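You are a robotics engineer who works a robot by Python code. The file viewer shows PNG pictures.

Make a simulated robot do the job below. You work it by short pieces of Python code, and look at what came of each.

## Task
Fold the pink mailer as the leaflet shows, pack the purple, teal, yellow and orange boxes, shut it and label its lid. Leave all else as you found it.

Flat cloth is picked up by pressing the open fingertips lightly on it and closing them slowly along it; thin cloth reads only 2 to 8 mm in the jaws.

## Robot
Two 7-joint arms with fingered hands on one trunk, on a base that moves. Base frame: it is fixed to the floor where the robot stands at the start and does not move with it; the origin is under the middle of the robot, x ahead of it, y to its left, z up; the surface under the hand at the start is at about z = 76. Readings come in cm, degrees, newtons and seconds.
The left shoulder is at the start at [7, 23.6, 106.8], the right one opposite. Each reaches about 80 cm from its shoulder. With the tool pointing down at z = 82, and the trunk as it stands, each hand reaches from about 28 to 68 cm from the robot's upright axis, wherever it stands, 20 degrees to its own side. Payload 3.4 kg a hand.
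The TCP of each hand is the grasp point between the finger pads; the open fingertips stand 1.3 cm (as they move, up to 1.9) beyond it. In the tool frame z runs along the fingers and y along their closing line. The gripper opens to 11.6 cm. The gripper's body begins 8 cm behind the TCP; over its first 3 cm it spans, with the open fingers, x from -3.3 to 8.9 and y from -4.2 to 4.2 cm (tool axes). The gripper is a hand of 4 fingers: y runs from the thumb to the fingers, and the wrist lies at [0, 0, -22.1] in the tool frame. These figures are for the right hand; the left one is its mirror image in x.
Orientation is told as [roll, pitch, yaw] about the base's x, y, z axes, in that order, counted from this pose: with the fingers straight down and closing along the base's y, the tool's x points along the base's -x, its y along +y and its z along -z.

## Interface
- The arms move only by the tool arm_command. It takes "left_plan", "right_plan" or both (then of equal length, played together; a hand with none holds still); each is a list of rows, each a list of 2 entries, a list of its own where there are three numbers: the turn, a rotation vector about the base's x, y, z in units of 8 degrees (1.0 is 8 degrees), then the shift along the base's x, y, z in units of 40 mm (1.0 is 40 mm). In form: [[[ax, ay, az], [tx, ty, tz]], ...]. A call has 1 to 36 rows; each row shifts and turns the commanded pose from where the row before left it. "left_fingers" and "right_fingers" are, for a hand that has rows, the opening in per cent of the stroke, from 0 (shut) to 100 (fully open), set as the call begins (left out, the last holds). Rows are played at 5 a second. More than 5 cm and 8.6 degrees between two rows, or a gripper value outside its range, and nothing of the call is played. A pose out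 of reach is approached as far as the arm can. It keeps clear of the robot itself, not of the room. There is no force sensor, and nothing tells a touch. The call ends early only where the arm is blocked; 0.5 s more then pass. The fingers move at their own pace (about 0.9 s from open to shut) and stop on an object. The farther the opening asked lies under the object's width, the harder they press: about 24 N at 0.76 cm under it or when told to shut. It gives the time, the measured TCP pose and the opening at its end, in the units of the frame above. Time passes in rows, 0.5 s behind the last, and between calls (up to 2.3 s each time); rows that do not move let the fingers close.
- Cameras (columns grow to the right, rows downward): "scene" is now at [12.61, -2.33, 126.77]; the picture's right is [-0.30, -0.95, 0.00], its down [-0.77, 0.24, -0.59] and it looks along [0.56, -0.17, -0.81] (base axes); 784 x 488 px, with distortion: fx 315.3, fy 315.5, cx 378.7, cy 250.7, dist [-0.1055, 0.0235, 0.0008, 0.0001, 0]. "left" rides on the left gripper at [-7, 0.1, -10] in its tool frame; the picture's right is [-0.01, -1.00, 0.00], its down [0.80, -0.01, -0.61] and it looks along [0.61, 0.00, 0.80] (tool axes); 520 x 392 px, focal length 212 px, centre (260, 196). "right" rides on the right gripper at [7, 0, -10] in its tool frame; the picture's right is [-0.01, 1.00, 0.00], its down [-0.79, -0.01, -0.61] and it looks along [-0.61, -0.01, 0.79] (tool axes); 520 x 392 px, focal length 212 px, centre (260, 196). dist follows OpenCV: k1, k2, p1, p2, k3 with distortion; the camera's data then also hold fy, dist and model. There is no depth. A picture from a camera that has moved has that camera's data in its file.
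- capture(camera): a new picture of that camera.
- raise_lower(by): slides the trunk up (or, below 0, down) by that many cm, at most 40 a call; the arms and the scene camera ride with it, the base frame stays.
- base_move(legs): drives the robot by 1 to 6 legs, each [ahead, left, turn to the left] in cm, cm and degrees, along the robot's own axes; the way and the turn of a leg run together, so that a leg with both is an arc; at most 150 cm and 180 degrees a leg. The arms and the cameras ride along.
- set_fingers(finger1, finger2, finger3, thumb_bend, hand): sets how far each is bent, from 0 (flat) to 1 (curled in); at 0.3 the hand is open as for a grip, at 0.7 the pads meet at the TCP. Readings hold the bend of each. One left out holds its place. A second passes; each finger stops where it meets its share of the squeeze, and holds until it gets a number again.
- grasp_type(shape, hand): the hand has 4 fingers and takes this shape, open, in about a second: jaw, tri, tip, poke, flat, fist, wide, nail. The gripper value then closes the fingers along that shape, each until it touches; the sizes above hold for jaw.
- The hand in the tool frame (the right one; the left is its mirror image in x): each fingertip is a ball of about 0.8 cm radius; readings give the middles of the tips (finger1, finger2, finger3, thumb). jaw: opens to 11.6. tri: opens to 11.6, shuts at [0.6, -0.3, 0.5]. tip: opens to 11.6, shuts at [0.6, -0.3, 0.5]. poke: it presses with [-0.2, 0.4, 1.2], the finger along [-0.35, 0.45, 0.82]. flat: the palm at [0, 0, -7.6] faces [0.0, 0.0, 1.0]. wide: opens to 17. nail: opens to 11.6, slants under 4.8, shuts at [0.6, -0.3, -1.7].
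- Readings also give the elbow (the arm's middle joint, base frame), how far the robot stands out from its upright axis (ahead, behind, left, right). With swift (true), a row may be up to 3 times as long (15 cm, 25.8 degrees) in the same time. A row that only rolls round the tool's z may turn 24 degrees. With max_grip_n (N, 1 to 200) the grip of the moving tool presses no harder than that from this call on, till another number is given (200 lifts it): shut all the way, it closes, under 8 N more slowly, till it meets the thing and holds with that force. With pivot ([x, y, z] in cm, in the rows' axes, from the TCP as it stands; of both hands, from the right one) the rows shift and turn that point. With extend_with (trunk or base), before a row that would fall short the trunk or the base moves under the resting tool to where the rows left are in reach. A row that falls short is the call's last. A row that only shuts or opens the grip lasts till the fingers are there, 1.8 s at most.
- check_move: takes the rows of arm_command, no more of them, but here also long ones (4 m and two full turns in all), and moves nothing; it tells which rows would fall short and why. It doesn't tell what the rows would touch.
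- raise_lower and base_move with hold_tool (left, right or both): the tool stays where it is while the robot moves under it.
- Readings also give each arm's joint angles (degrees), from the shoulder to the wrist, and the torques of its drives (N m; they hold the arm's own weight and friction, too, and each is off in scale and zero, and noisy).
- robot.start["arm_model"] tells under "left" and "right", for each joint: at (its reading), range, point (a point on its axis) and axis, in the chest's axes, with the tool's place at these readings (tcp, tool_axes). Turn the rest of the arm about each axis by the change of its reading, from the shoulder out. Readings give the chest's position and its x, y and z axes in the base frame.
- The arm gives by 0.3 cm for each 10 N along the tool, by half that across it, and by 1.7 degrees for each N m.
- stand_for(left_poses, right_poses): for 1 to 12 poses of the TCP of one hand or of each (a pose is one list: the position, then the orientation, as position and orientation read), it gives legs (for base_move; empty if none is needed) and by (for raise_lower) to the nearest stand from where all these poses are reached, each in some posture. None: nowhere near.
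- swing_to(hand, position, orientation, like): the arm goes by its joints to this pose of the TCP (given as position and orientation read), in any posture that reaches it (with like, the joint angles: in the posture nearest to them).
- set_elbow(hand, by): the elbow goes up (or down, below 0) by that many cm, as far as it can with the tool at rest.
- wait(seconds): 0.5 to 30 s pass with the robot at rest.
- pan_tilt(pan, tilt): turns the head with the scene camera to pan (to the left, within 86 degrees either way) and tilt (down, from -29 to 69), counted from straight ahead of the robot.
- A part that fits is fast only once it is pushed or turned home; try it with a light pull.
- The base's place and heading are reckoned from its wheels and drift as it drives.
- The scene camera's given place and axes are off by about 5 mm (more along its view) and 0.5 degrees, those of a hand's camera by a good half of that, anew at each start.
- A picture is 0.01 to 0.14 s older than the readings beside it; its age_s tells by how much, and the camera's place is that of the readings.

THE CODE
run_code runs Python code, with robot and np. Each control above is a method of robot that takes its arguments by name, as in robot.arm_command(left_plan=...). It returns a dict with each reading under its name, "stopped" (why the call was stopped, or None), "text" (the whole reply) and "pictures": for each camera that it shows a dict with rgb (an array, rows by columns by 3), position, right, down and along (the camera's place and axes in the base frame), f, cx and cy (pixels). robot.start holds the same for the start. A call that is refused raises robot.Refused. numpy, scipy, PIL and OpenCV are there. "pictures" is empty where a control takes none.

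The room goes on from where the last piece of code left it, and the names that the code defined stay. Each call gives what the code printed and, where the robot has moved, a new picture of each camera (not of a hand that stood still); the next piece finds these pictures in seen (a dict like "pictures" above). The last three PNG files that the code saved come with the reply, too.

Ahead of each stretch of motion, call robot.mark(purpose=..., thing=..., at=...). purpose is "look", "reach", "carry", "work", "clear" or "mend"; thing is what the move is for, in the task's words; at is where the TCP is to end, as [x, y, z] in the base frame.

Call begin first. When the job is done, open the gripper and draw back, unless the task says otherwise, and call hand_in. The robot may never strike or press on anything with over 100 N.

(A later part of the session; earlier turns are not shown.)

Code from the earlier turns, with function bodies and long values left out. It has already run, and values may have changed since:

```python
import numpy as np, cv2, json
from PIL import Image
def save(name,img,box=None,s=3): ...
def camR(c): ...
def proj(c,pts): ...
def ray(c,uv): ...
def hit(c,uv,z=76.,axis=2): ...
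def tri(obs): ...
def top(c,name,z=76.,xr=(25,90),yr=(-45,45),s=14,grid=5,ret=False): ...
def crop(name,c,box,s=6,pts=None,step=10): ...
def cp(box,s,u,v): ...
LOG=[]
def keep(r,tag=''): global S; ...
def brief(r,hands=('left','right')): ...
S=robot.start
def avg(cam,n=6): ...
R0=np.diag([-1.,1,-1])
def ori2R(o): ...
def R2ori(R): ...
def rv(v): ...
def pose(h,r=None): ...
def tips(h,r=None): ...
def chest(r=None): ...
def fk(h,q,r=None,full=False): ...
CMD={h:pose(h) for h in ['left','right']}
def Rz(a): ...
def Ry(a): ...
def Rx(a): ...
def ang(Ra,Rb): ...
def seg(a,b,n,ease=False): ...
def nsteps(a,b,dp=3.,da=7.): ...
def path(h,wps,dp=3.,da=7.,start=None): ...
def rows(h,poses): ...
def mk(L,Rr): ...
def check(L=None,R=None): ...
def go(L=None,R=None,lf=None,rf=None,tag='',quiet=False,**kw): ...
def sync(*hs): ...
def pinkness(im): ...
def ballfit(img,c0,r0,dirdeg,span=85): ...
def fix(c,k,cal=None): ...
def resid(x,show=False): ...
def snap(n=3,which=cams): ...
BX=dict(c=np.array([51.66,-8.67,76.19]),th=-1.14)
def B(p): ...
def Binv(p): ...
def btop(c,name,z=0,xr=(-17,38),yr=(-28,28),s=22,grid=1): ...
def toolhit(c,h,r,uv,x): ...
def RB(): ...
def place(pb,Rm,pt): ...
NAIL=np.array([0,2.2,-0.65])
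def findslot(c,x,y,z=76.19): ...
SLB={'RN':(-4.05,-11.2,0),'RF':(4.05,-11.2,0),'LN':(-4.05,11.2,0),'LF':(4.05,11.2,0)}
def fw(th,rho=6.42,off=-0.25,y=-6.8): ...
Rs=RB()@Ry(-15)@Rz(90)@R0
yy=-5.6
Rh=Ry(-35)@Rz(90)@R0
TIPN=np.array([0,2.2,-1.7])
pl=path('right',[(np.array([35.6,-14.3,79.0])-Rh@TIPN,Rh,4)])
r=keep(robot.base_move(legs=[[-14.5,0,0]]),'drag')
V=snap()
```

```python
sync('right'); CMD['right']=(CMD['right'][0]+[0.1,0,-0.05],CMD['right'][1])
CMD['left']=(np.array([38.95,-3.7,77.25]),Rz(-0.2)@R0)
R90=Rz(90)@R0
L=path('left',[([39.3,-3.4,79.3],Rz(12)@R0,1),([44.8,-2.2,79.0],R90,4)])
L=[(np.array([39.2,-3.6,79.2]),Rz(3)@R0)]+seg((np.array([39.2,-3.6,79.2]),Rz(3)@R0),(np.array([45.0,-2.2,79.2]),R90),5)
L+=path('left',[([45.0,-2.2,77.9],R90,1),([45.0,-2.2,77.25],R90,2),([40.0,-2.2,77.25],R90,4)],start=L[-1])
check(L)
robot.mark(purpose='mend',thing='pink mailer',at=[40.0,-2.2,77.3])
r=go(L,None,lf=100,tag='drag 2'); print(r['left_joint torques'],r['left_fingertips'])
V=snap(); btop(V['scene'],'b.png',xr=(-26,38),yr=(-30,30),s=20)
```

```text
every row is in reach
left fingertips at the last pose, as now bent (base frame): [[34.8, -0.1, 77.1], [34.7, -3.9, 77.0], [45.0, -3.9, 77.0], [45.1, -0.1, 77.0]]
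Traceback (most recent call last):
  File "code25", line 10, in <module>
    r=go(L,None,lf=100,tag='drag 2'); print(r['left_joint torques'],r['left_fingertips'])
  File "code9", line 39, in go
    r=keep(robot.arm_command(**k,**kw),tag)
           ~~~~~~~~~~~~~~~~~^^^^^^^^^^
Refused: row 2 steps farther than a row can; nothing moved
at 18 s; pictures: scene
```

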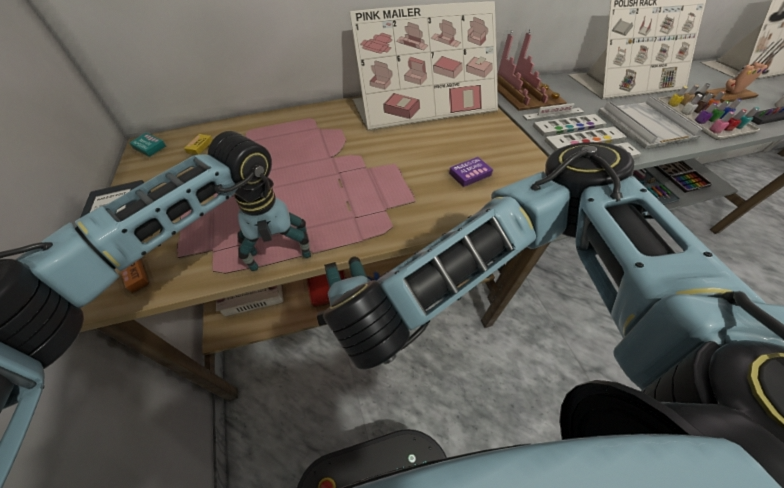

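```python
a=(np.array([39.2,-3.6,79.2]),Rz(3)@R0)
L=[a]+seg(a,(np.array([45.0,-2.2,79.0]),R90),11)
L+=path('left',[([45.0,-2.2,77.9],R90,1),([45.0,-2.2,77.25],R90,2),([40.0,-2.2,77.25],R90,4)],start=L[-1])
robot.mark(purpose='mend',thing='pink mailer',at=[40.0,-2.2,77.3])
r=go(L,None,lf=100,tag='drag 2'); print(r['left_joint torques'],r['left_fingertips'])
V=snap(); btop(V['scene'],'b.png',xr=(-26,38),yr=(-30,30),s=20)
```

```text
left p [39.95 -1.88 77.53] ori [-0.4, -0.1, 89.9] err [-0.05  0.32  0.28] [ 0.1 -0.4 -0.1] open 11.56 elb [18.61, 20.29, 100.8] q [76.1, 17.6, -81.7, 70.4, -104.3, 89.0, 51.8]
right p [ 23.69 -14.28  78.92] ori [-35.0, 0.1, 90.0] err [-0.08  0.02  0.03] [-0.2  0.2  0.2] open 2.84 elb [17.02, -43.48, 102.04] q [80.1, 29.5, -104.2, 134.4, -143.1, 93.9, 108.4]
[11.65, -0.14, 5.8, 0.27, 0.05, 0.05, 0.03] [[-1.96, 6.6, 0.57], [1.85, 6.55, 0.51], [1.83, -6.47, 0.37], [-1.98, -6.7, 0.55]]
at 22 s; pictures: scene, left, b.png
```

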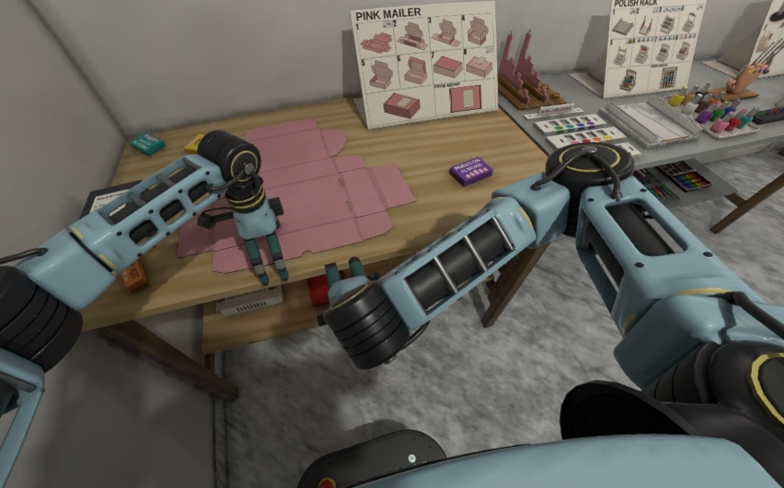

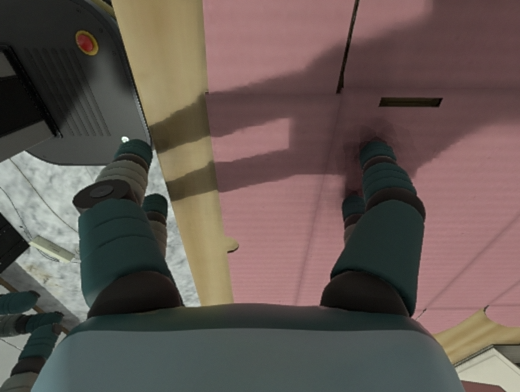

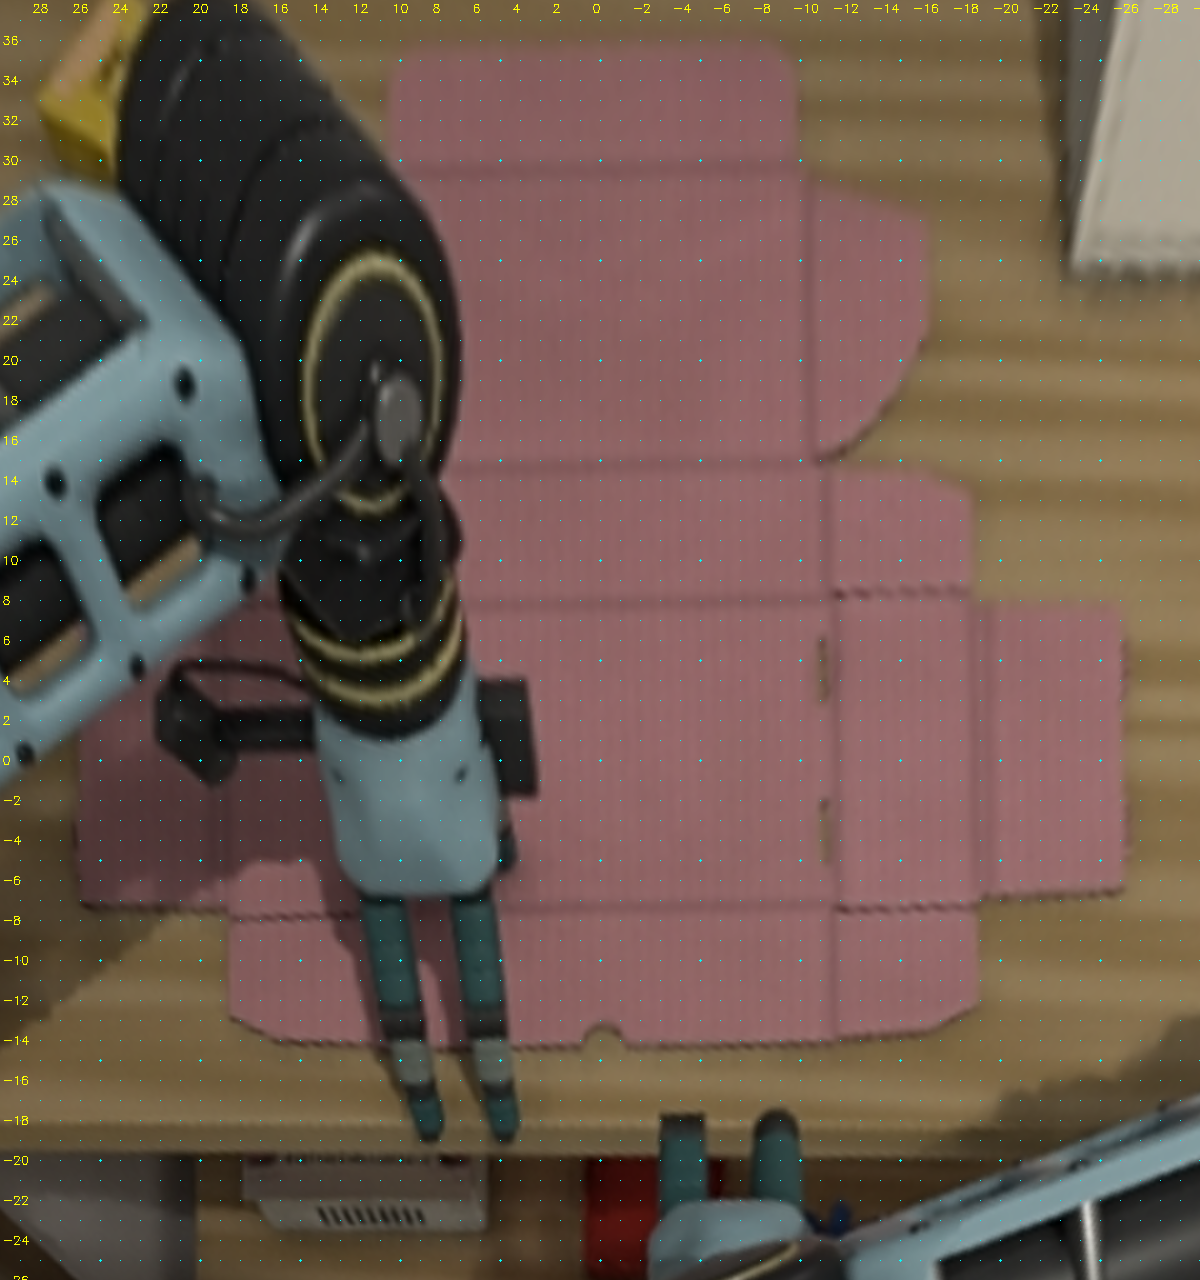

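```python
def jac(h,r):
    p,Rt,pts,axs=fk(h,r[h+'_joint angles'],r,True)
    return np.array([np.r_[np.cross(a,(p-o)/100),a] for o,a in zip(pts,axs)]).T
for tag,r in [('start',robot.start)]+LOG:
    print('%-14s'%tag,r['left_position'],r['left_joint torques'],r['left_opening'])
print(jac('left',S).round(2))
for tag,r in [('start',robot.start)]+LOG:
    print('%-14s'%tag,r['right_position'],r['right_joint torques'],r['right_opening'])
print(jac('right',LOG[5][1]).round(2))
crop('a.png',V['left'],(310,110,440,250),9)
```

```text
start          [55.43, 12.85, 98.7] [12.63, 0.04, 4.78, 0.71, 0.01, -0.05, 0.07] 11.57
base           [55.39, 3.84, 98.73] [12.57, 0.75, 4.85, 0.74, 0.06, -0.06, 0.13] 11.57
nail           [55.39, 3.8, 98.73] [12.69, 0.37, 4.55, 0.96, 0.09, -0.09, 0.01] 11.57
hover          [52.96, -2.87, 81.02] [12.23, 0.29, 5.72, 0.47, 0.09, 0.02, 0.02] 5.72
touch          [53.51, -3.42, 77.6] [9.8, -0.4, 3.82, -0.22, 0.06, -0.04, 0.02] 8.54
scoop front    [53.56, -3.45, 77.61] [10.02, -0.12, 3.56, -0.07, 0.21, 0.06, 0.05] 8.53
scoop front 2  [53.55, -3.41, 77.63] [7.17, -0.44, 2.45, -0.02, 0.28, 0.07, 0.03] 8.8
lift front     [53.42, -3.43, 77.61] [8.03, 0.0, 2.14, 0.59, 0.25, 0.03, 0.07] 8.49
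ready drag     [53.37, -3.4, 77.64] [8.8, -0.65, 3.78, 0.28, 0.32, 0.12, -0.01] 8.42
drag           [38.9, -3.52, 77.45] [9.67, 0.1, 3.23, -0.03, 0.17, 0.24, 0.09] 8.78
drag 2         [39.95, -1.88, 77.53] [11.65, -0.14, 5.8, 0.27, 0.05, 0.05, 0.03] 11.56
[[ 0.29  0.16  0.13 -0.18 -0.17 -0.14  0.  ]
 [ 0.    0.53 -0.16 -0.25 -0.14  0.17  0.  ]
 [ 0.47 -0.04  0.3   0.07 -0.   -0.    0.  ]
 [ 0.    0.24 -0.93 -0.19 -0.62  0.79 -0.01]
 [-1.    0.   -0.3  -0.14  0.79  0.62 -0.  ]
 [ 0.    0.97  0.23 -0.97  0.01  0.01  1.  ]]
start          [49.27, -28.42, 97.57] [9.71, 0.42, 5.94, 1.95, 0.0, 0.15, -0.04] 11.58
base           [49.26, -37.37, 97.7] [10.07, 0.04, 5.94, 1.79, -0.02, 0.17, 0.01] 11.58
nail           [49.26, -37.4, 97.69] [9.71, 0.65, 5.96, 1.88, 0.02, 0.13, 0.0] 11.58
hover          [35.9, -14.07, 82.02] [8.3, 0.54, 5.77, 2.24, -0.22, 0.18, -0.01] 2.85
touch          [38.33, -15.28, 75.9] [7.73, 0.08, 5.67, 2.87, -0.31, 0.07, -0.06] 2.85
scoop front    [40.04, -15.26, 78.67] [8.9, -0.02, 6.37, 2.5, -0.21, 0.2, -0.03] 2.87
scoop front 2  [39.57, -14.24, 76.05] [10.11, 0.53, 6.96, 1.01, -1.22, -0.07, -0.03] 3.03
lift front     [40.04, -14.15, 77.46] [9.04, -0.08, 5.99, 2.51, -0.24, 0.16, 0.0] 2.85
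ready drag     [38.22, -14.27, 78.94] [8.26, -0.4, 5.27, 2.76, -0.42, 0.35, -0.02] 2.84
drag           [23.67, -14.3, 78.94] [8.06, -0.4, 5.35, 3.29, -0.46, 0.36, -0.01] 2.84
drag 2         [23.69, -14.28, 78.92] [7.64, -0.27, 5.39, 2.99, -0.43, 0.35, -0.02] 2.84
[[ 0.31  0.18  0.19 -0.31 -0.21  0.01  0.  ]
 [ 0.   -0.39  0.2   0.15 -0.01 -0.22  0.  ]
 [ 0.33 -0.04  0.32  0.07 -0.06  0.    0.  ]
 [ 0.   -0.21  0.84  0.27 -0.01 -0.96  0.26]
 [-1.   -0.   -0.51  0.11  0.99 -0.04 -0.01]
 [ 0.   -0.98 -0.18  0.96 -0.11 -0.26 -0.96]]
at 22 s; pictures: a.png
```

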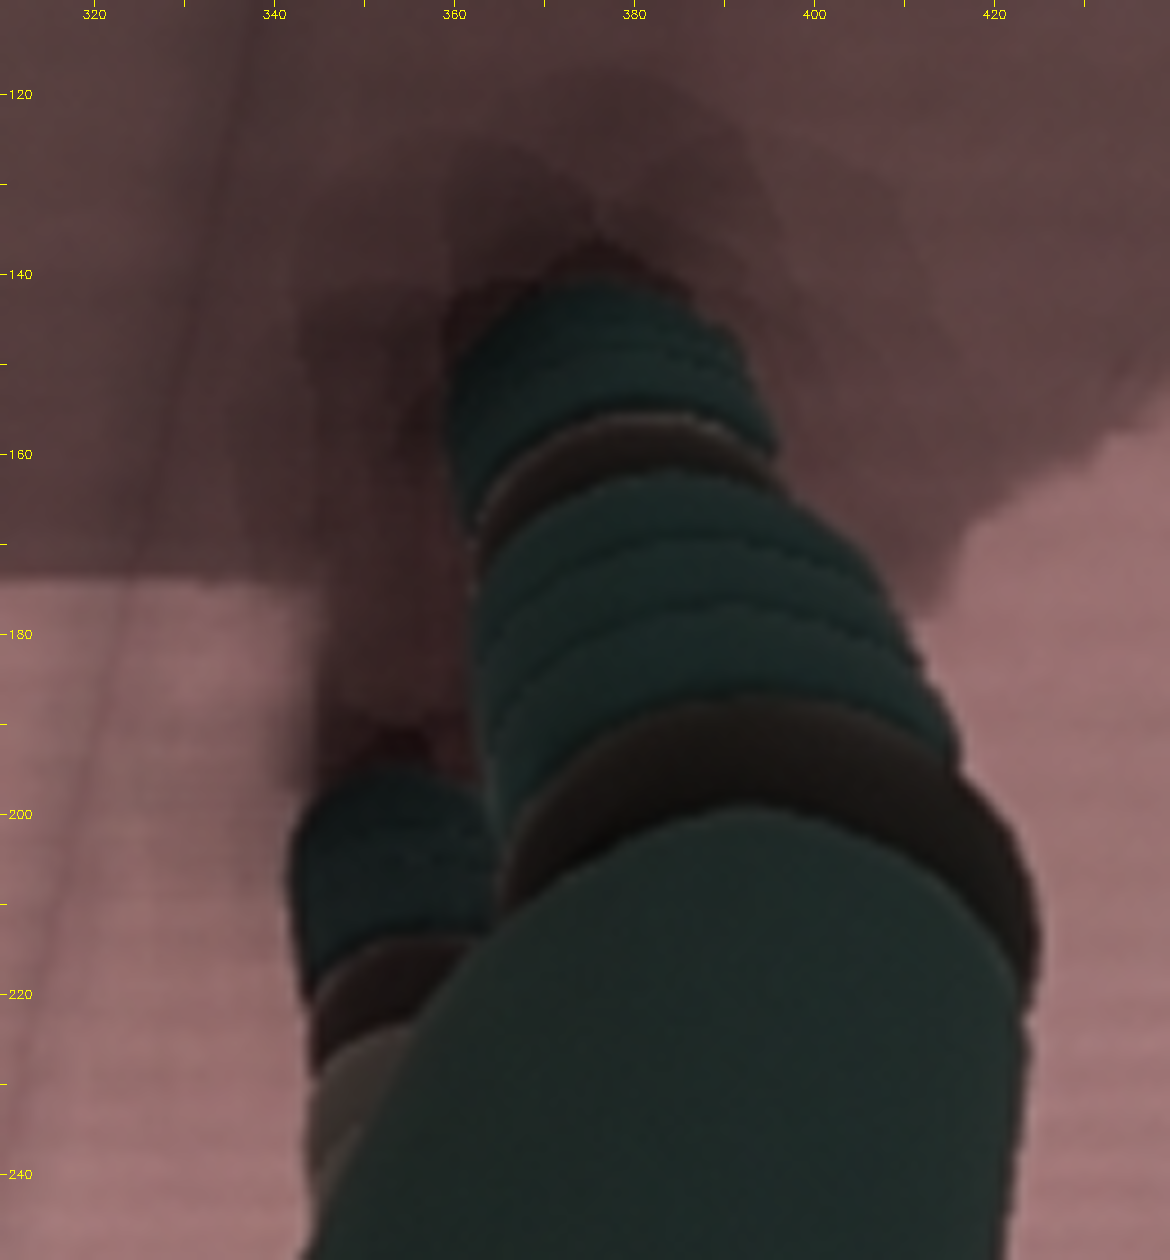

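```python
CMD['left']=(np.array([39.95,-1.98,77.48]),R90)
L=path('left',[([40.8,-2.0,78.4],R90,1),([44.4,-2.0,78.4],R90,2),([45.2,-2.0,77.7],R90,1),([45.2,-2.0,77.0],R90,2),([41.2,-2.0,77.0],R90,4)])
robot.mark(purpose='mend',thing='pink mailer',at=[41.2,-2.0,77.4])
r=go(L,None,tag='drag 3'); print(r['left_joint torques'],r['left_fingertips'])
V=snap(); btop(V['scene'],'b.png',xr=(-26,38),yr=(-30,30),s=16)
```

```text
left p [41.45 -2.03 77.38] ori [0.0, -0.1, 89.8] err [ 0.25 -0.03  0.38] [ 0.1 -0.  -0.2] open 11.56 elb [18.74, 18.9, 100.92] q [76.7, 14.7, -81.8, 63.9, -103.8, 88.4, 48.4]
right p [ 23.68 -14.32  78.92] ori [-35.0, 0.1, 89.9] err [-0.09 -0.02  0.03] [-0.2  0.2  0.1] open 2.84 elb [17.02, -43.48, 102.04] q [80.1, 29.5, -104.3, 134.4, -143.1, 93.8, 108.4]
[6.66, 0.36, 2.13, 1.1, 0.52, 0.64, 0.09] [[-1.96, 6.6, 0.57], [1.85, 6.55, 0.51], [1.93, -6.64, 0.36], [-1.91, -6.72, 0.38]]
at 24 s; pictures: scene, left, b.png
```

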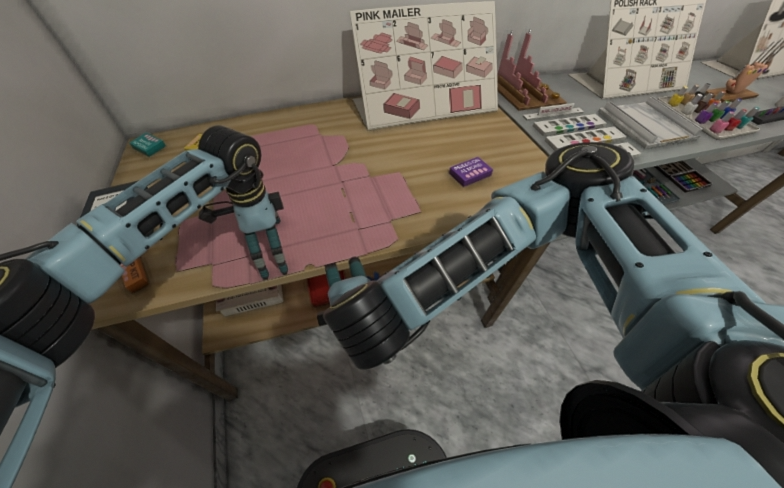

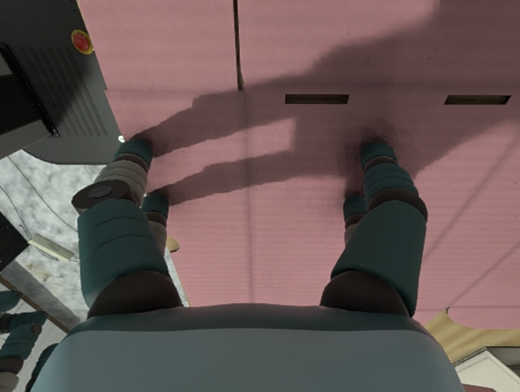

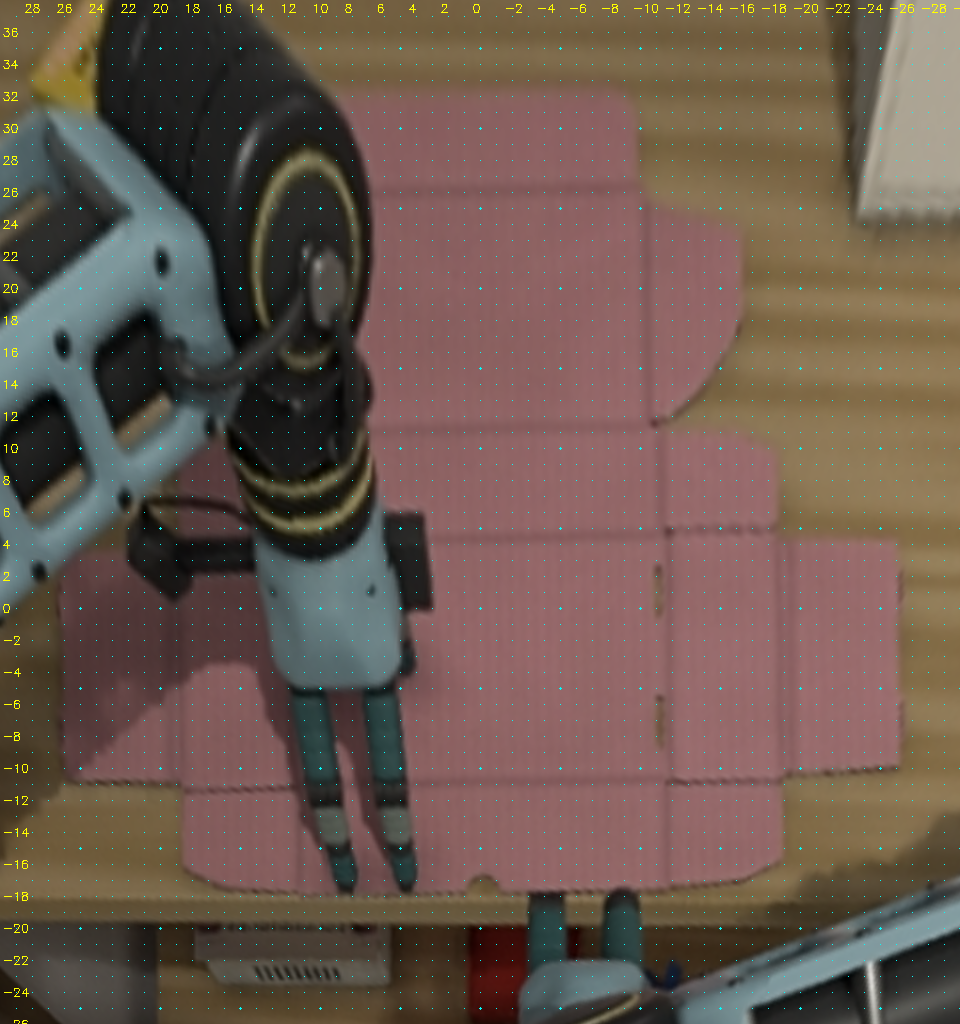

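```python
robot.mark(purpose='carry',thing='pink mailer',at=[30.4,-2.0,77.4])
L=path('left',[([30.3,-2.0,77.02],R90,8)])
r=go(L,None,tag='drag 4',quiet=True)
robot.mark(purpose='reach',thing='pink mailer base',at=[42.8,-3.7,77.4])
L=path('left',[([30.8,-2.1,78.6],R90,1),([41.8,-3.6,78.8],R90,4),([42.8,-3.7,77.8],R90,1),([42.8,-3.7,77.05],R90,2)])
r=go(L,None,tag='hold F'); print(r['left_joint torques'],r['left_fingertips'])
V=snap(); BX['c']=np.array([37.55,-8.8,76.24]); BX['th']=0.3
btop(V['scene'],'b.png',xr=(-20,38),yr=(-30,30),s=20); btop(V['left'],'a.png',xr=(-18,26),yr=(-27,16),s=28)
```

```text
left p [42.89 -3.72 77.34] ori [-0.2, -0.1, 89.9] err [ 0.09 -0.02  0.29] [ 0.1 -0.2 -0.1] open 11.58 elb [18.94, 15.68, 101.7] q [77.5, 8.4, -81.9, 54.3, -103.9, 87.7, 45.2]
right p [ 23.64 -14.29  78.94] ori [-35.2, 0.0, 89.9] err [-0.13  0.01  0.05] [-0.1  0.   0.1] open 2.84 elb [17.02, -43.48, 102.04] q [80.1, 29.5, -104.3, 134.3, -143.1, 93.8, 108.3]
[8.36, -0.97, 2.45, 0.07, 0.01, -0.13, 0.02] [[-1.89, 6.7, 0.42], [1.86, 6.66, 0.33], [1.88, -6.6, 0.58], [-1.93, -6.67, 0.53]]
at 29 s; pictures: scene, left, b.png, a.png
```

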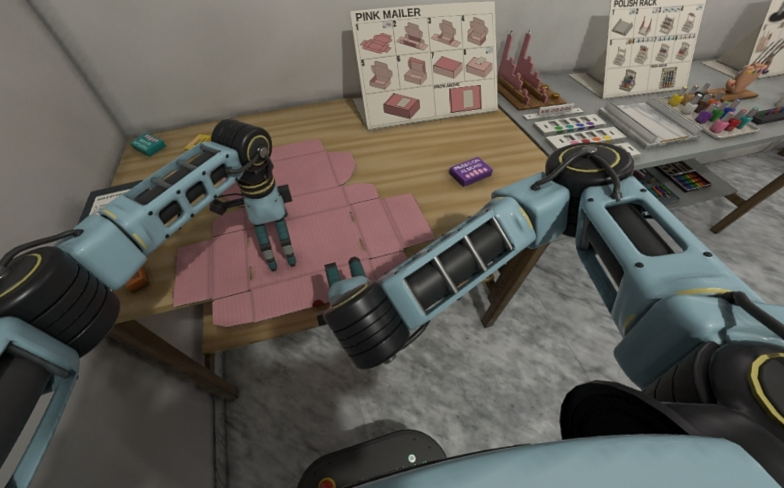

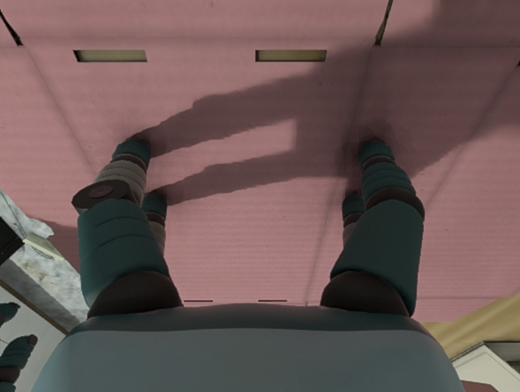

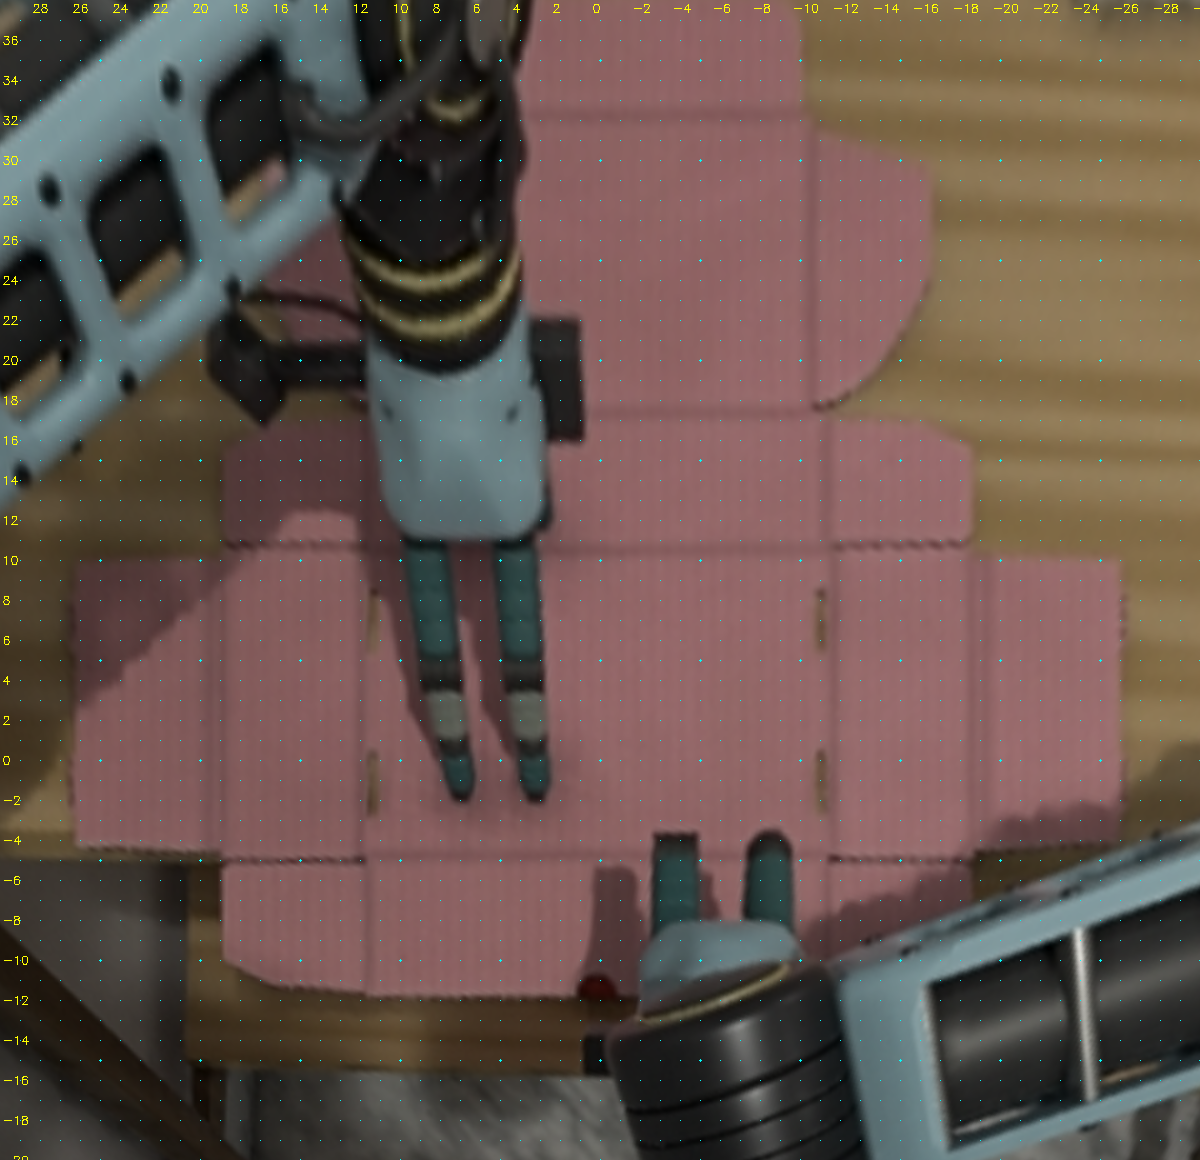

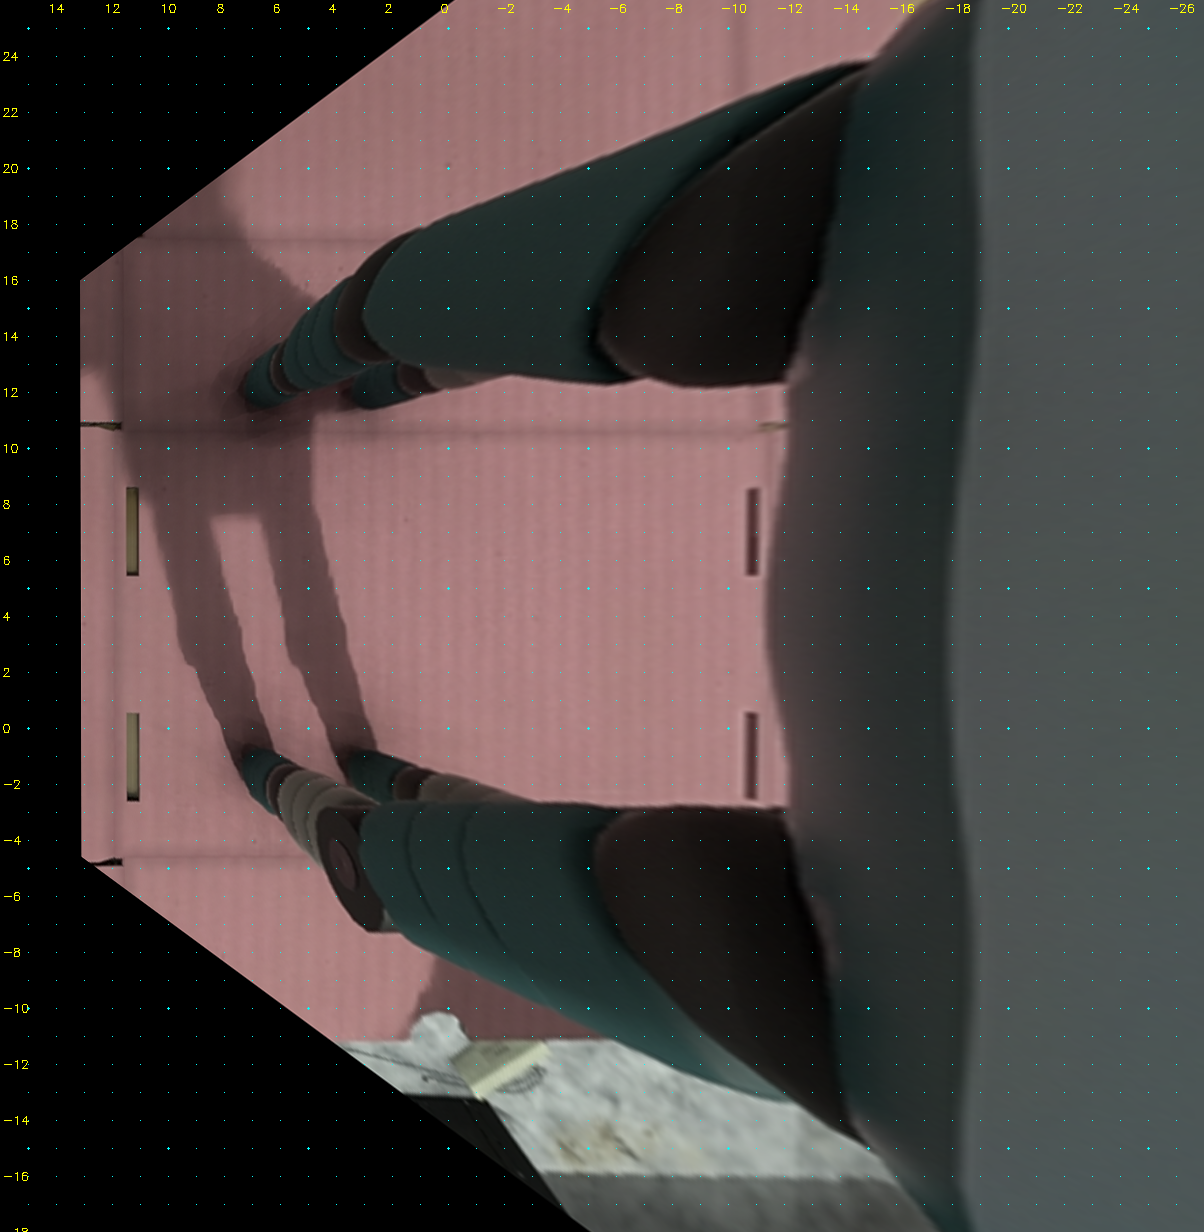

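```python
BX['c']=B([3.0,0.12,0]); BX['th']=0.3
Rh=RB()@Ry(-35)@Rz(90)@R0; yy=-5.8
def fwb(th,rho,off=-1.0,y=yy): return np.array([-7.65,y,0])+Ry(th)@np.array([-rho,0,off])
pl=[place([-17.6,yy,0.6],Rh,TIPN),place([-15.7,yy,-1.25],Rh,TIPN),place([-14.7,yy,-1.35],Rh,TIPN),place([-14.15,yy,-1.25],Rh,TIPN)]
pl+=[place(fwb(t,rho),Rh,TIPN) for t,rho in [(5,6.4),(14,6.15),(26,5.9),(40,5.7),(55,5.6),(70,5.6),(85,5.6),(98,5.6),(108,5.6),(108,5.6),(98,5.6),(84,5.6),(70,5.6)]]
robot.mark(purpose='work',thing='pink mailer front wall',at=[float(v) for v in pl[-1][0]])
r=go(None,pl,tag='F'); print(r['right_joint torques'],r['right_fingertips'])
V=snap()
```

```text
left p [42.94 -3.87 77.4 ] ori [-0.1, 0.0, 90.1] err [ 0.14 -0.17  0.35] [ 0.  -0.1  0.1] open 11.6 elb [19.29, 15.67, 101.67] q [77.5, 8.2, -81.8, 53.9, -103.8, 87.6, 45.2]
right p [ 32.65 -14.51  81.21] ori [-35.2, 0.0, 90.6] err [-0.2  -0.01  0.18] [ 0.  -0.2  0.3] open 2.82 elb [16.88, -44.68, 103.79] q [83.8, 31.6, -99.0, 120.4, -136.3, 83.4, 94.1]
[8.81, 0.11, 6.34, 2.08, -0.68, 0.16, -0.01] [[1.88, 2.17, -1.73], [-1.87, 2.22, -1.66], [-1.88, -2.18, -1.7], [1.93, -2.11, -1.73]]
at 33 s; pictures: scene, right
```

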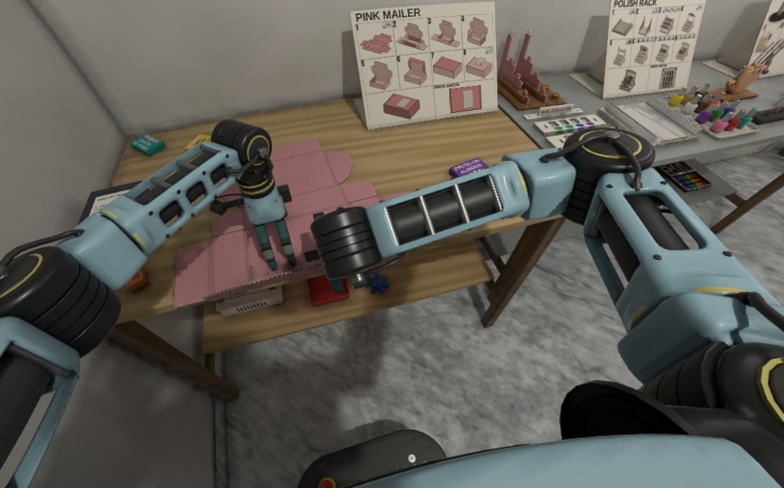

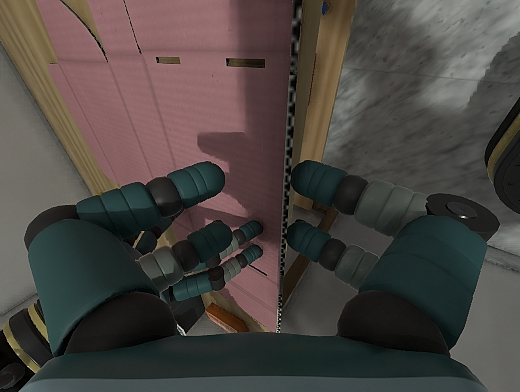

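```python
A=dict(F=70,K=0,Ld=0,T=0,DL=0,DR=0,EFL=0,EFR=0,EKL=0,EKR=0,SL=0,SR=0,SL1=0,SR1=0,SL2=0,SR2=0)
def hinge(T,p,ax,a):
    Rm=rv(np.array(ax,float)*a); M=np.eye(4); M[:3,:3]=Rm; M[:3,3]=np.array(p)-Rm@np.array(p); return T@M
HZ=-0.09
def frames(A):
    I=np.eye(4); F={'base':I}
    F['F']=hinge(I,[-7.65,0,HZ],[0,1,0],A['F']); F['K']=hinge(I,[7.65,0,HZ],[0,-1,0],A['K'])
    F['Ld']=hinge(F['K'],[14.5,0,HZ],[0,-1,0],A['Ld']); F['T']=hinge(F['Ld'],[29.45,0,HZ],[0,-1,0],A['T'])
    for s,n in ((1,'L'),(-1,'R')):
        F['D'+n]=hinge(F['Ld'],[0,10.8*s,HZ],[s,0,0],A['D'+n])
        F['EF'+n]=hinge(F['F'],[0,11.55*s,HZ],[s,0,0],A['EF'+n]); F['EK'+n]=hinge(F['K'],[0,11.55*s,HZ],[s,0,0],A['EK'+n])
        F['S'+n]=hinge(I,[0,11.78*s,HZ],[s,0,0],A['S'+n]); F['S'+n+'1']=hinge(F['S'+n],[0,18.75*s,HZ],[s,0,0],A['S'+n+'1']); F['S'+n+'2']=hinge(F['S'+n+'1'],[0,19.35*s,HZ],[s,0,0],A['S'+n+'2'])
    return F
POLY={'base':[(-7.65,-11.78),(7.65,-11.78),(7.65,11.78),(-7.65,11.78)],
'F':[(-7.65,-11.55),(-14.5,-11.55),(-14.5,-1.1),(-13.5,0),(-14.5,1.1),(-14.5,11.55),(-7.65,11.55)],'K':[(7.65,-11.55),(14.5,-11.55),(14.5,11.55),(7.65,11.55)],
'Ld':[(14.5,-10.8),(29.45,-10.8),(29.45,10.8),(14.5,10.8)],'T':[(29.45,-10.4),(34.6,-10.3),(35.9,-9.2),(35.9,9.2),(34.6,10.3),(29.45,10.4)]}
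for s,n in ((1,'L'),(-1,'R')):
    m=lambda pts,sx=1:[(sx*x,s*y) for x,y in pts]
    POLY['D'+n]=m([(14.7,10.8),(15.0,12.1),(16.2,13.6),(18.2,15.2),(21,16.8),(26.7,16.8),(28.7,10.9)])
    ear=[(8.0,11.55),(8.0,18.4),(8.3,18.7),(12.8,18.7),(14.0,16.3),(14.3,11.55)]
    POLY['EF'+n]=m(ear,-1);POLY['EK'+n]=m(ear)
    POLY['S'+n]=m([(-7.8,11.78),(-7.8,18.75),(7.8,18.75),(7.8,11.78)]);POLY['S'+n+'1']=m([(-7.4,18.75),(-7.4,19.35),(7.4,19.35),(7.4,18.75)])
    POLY['S'+n+'2']=m([(-7.4,19.35),(-7.15,26.1),(-5.4,26.1),(-5.4,26.35),(-2.7,26.35),(-2.7,26.1),(2.7,26.1),(2.7,26.35),(5.4,26.35),(5.4,26.1),(7.15,26.1),(7.4,19.35)])
def mp(k,xy,A_=None,z=0):
    T=frames(A_ or A)[k]; xy=np.atleast_2d(xy); return (np.c_[xy,np.full(len(xy),z),np.ones(len(xy))]@T.T)[:,:3]
def over(name,c,box=None,s=3,A_=None,keys=None,pts=None,z=0):
    box=box or (0,0,c['rgb'].shape[1],c['rgb'].shape[0]); im=crop(None,c,box,s,pts=pts,step=10 if s>3 else 20)
    for k in keys or POLY:
        w=B(mp(k,POLY[k],A_,z)); w=np.r_[w,w[:1]]
        for a,b in zip(w[:-1],w[1:]):
            n=max(2,int(np.linalg.norm(b-a)/0.25)); uv=proj(c,a+(b-a)*np.linspace(0,1,n)[:,None])
            for u,v in uv:
                if u>-1e3 and abs(u)<5e3 and abs(v)<5e3: cv2.circle(im,(int(round((u-box[0]+.5)*s-.5)),int(round((v-box[1]+.5)*s-.5))),0 if s<4 else 1,(0,255,255),-1)
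    for sl in SLB.values():
        uv=proj(c,B(np.array(sl)+np.array([[-1.55,0,0],[1.55,0,0]])))
        for u,v in uv:
            if abs(u)<3e3 and abs(v)<3e3: cv2.drawMarker(im,(int((u-box[0]+.5)*s),int((v-box[1]+.5)*s)),(255,255,0),cv2.MARKER_TILTED_CROSS,6,1)
    Image.fromarray(im).save(name)
over('a.png',V['right']); over('b.png',V['left']); over('c.png',V['scene'],(160,130,450,330),5)
print(Binv(tips('right')).round(2))
```

```text
[[-10.69  -7.7    5.13]
 [-10.71  -3.95   5.05]
 [ -7.14  -3.92   7.62]
 [ -7.19  -7.73   7.6 ]]
at 33 s; pictures: a.png, b.png, c.png
```

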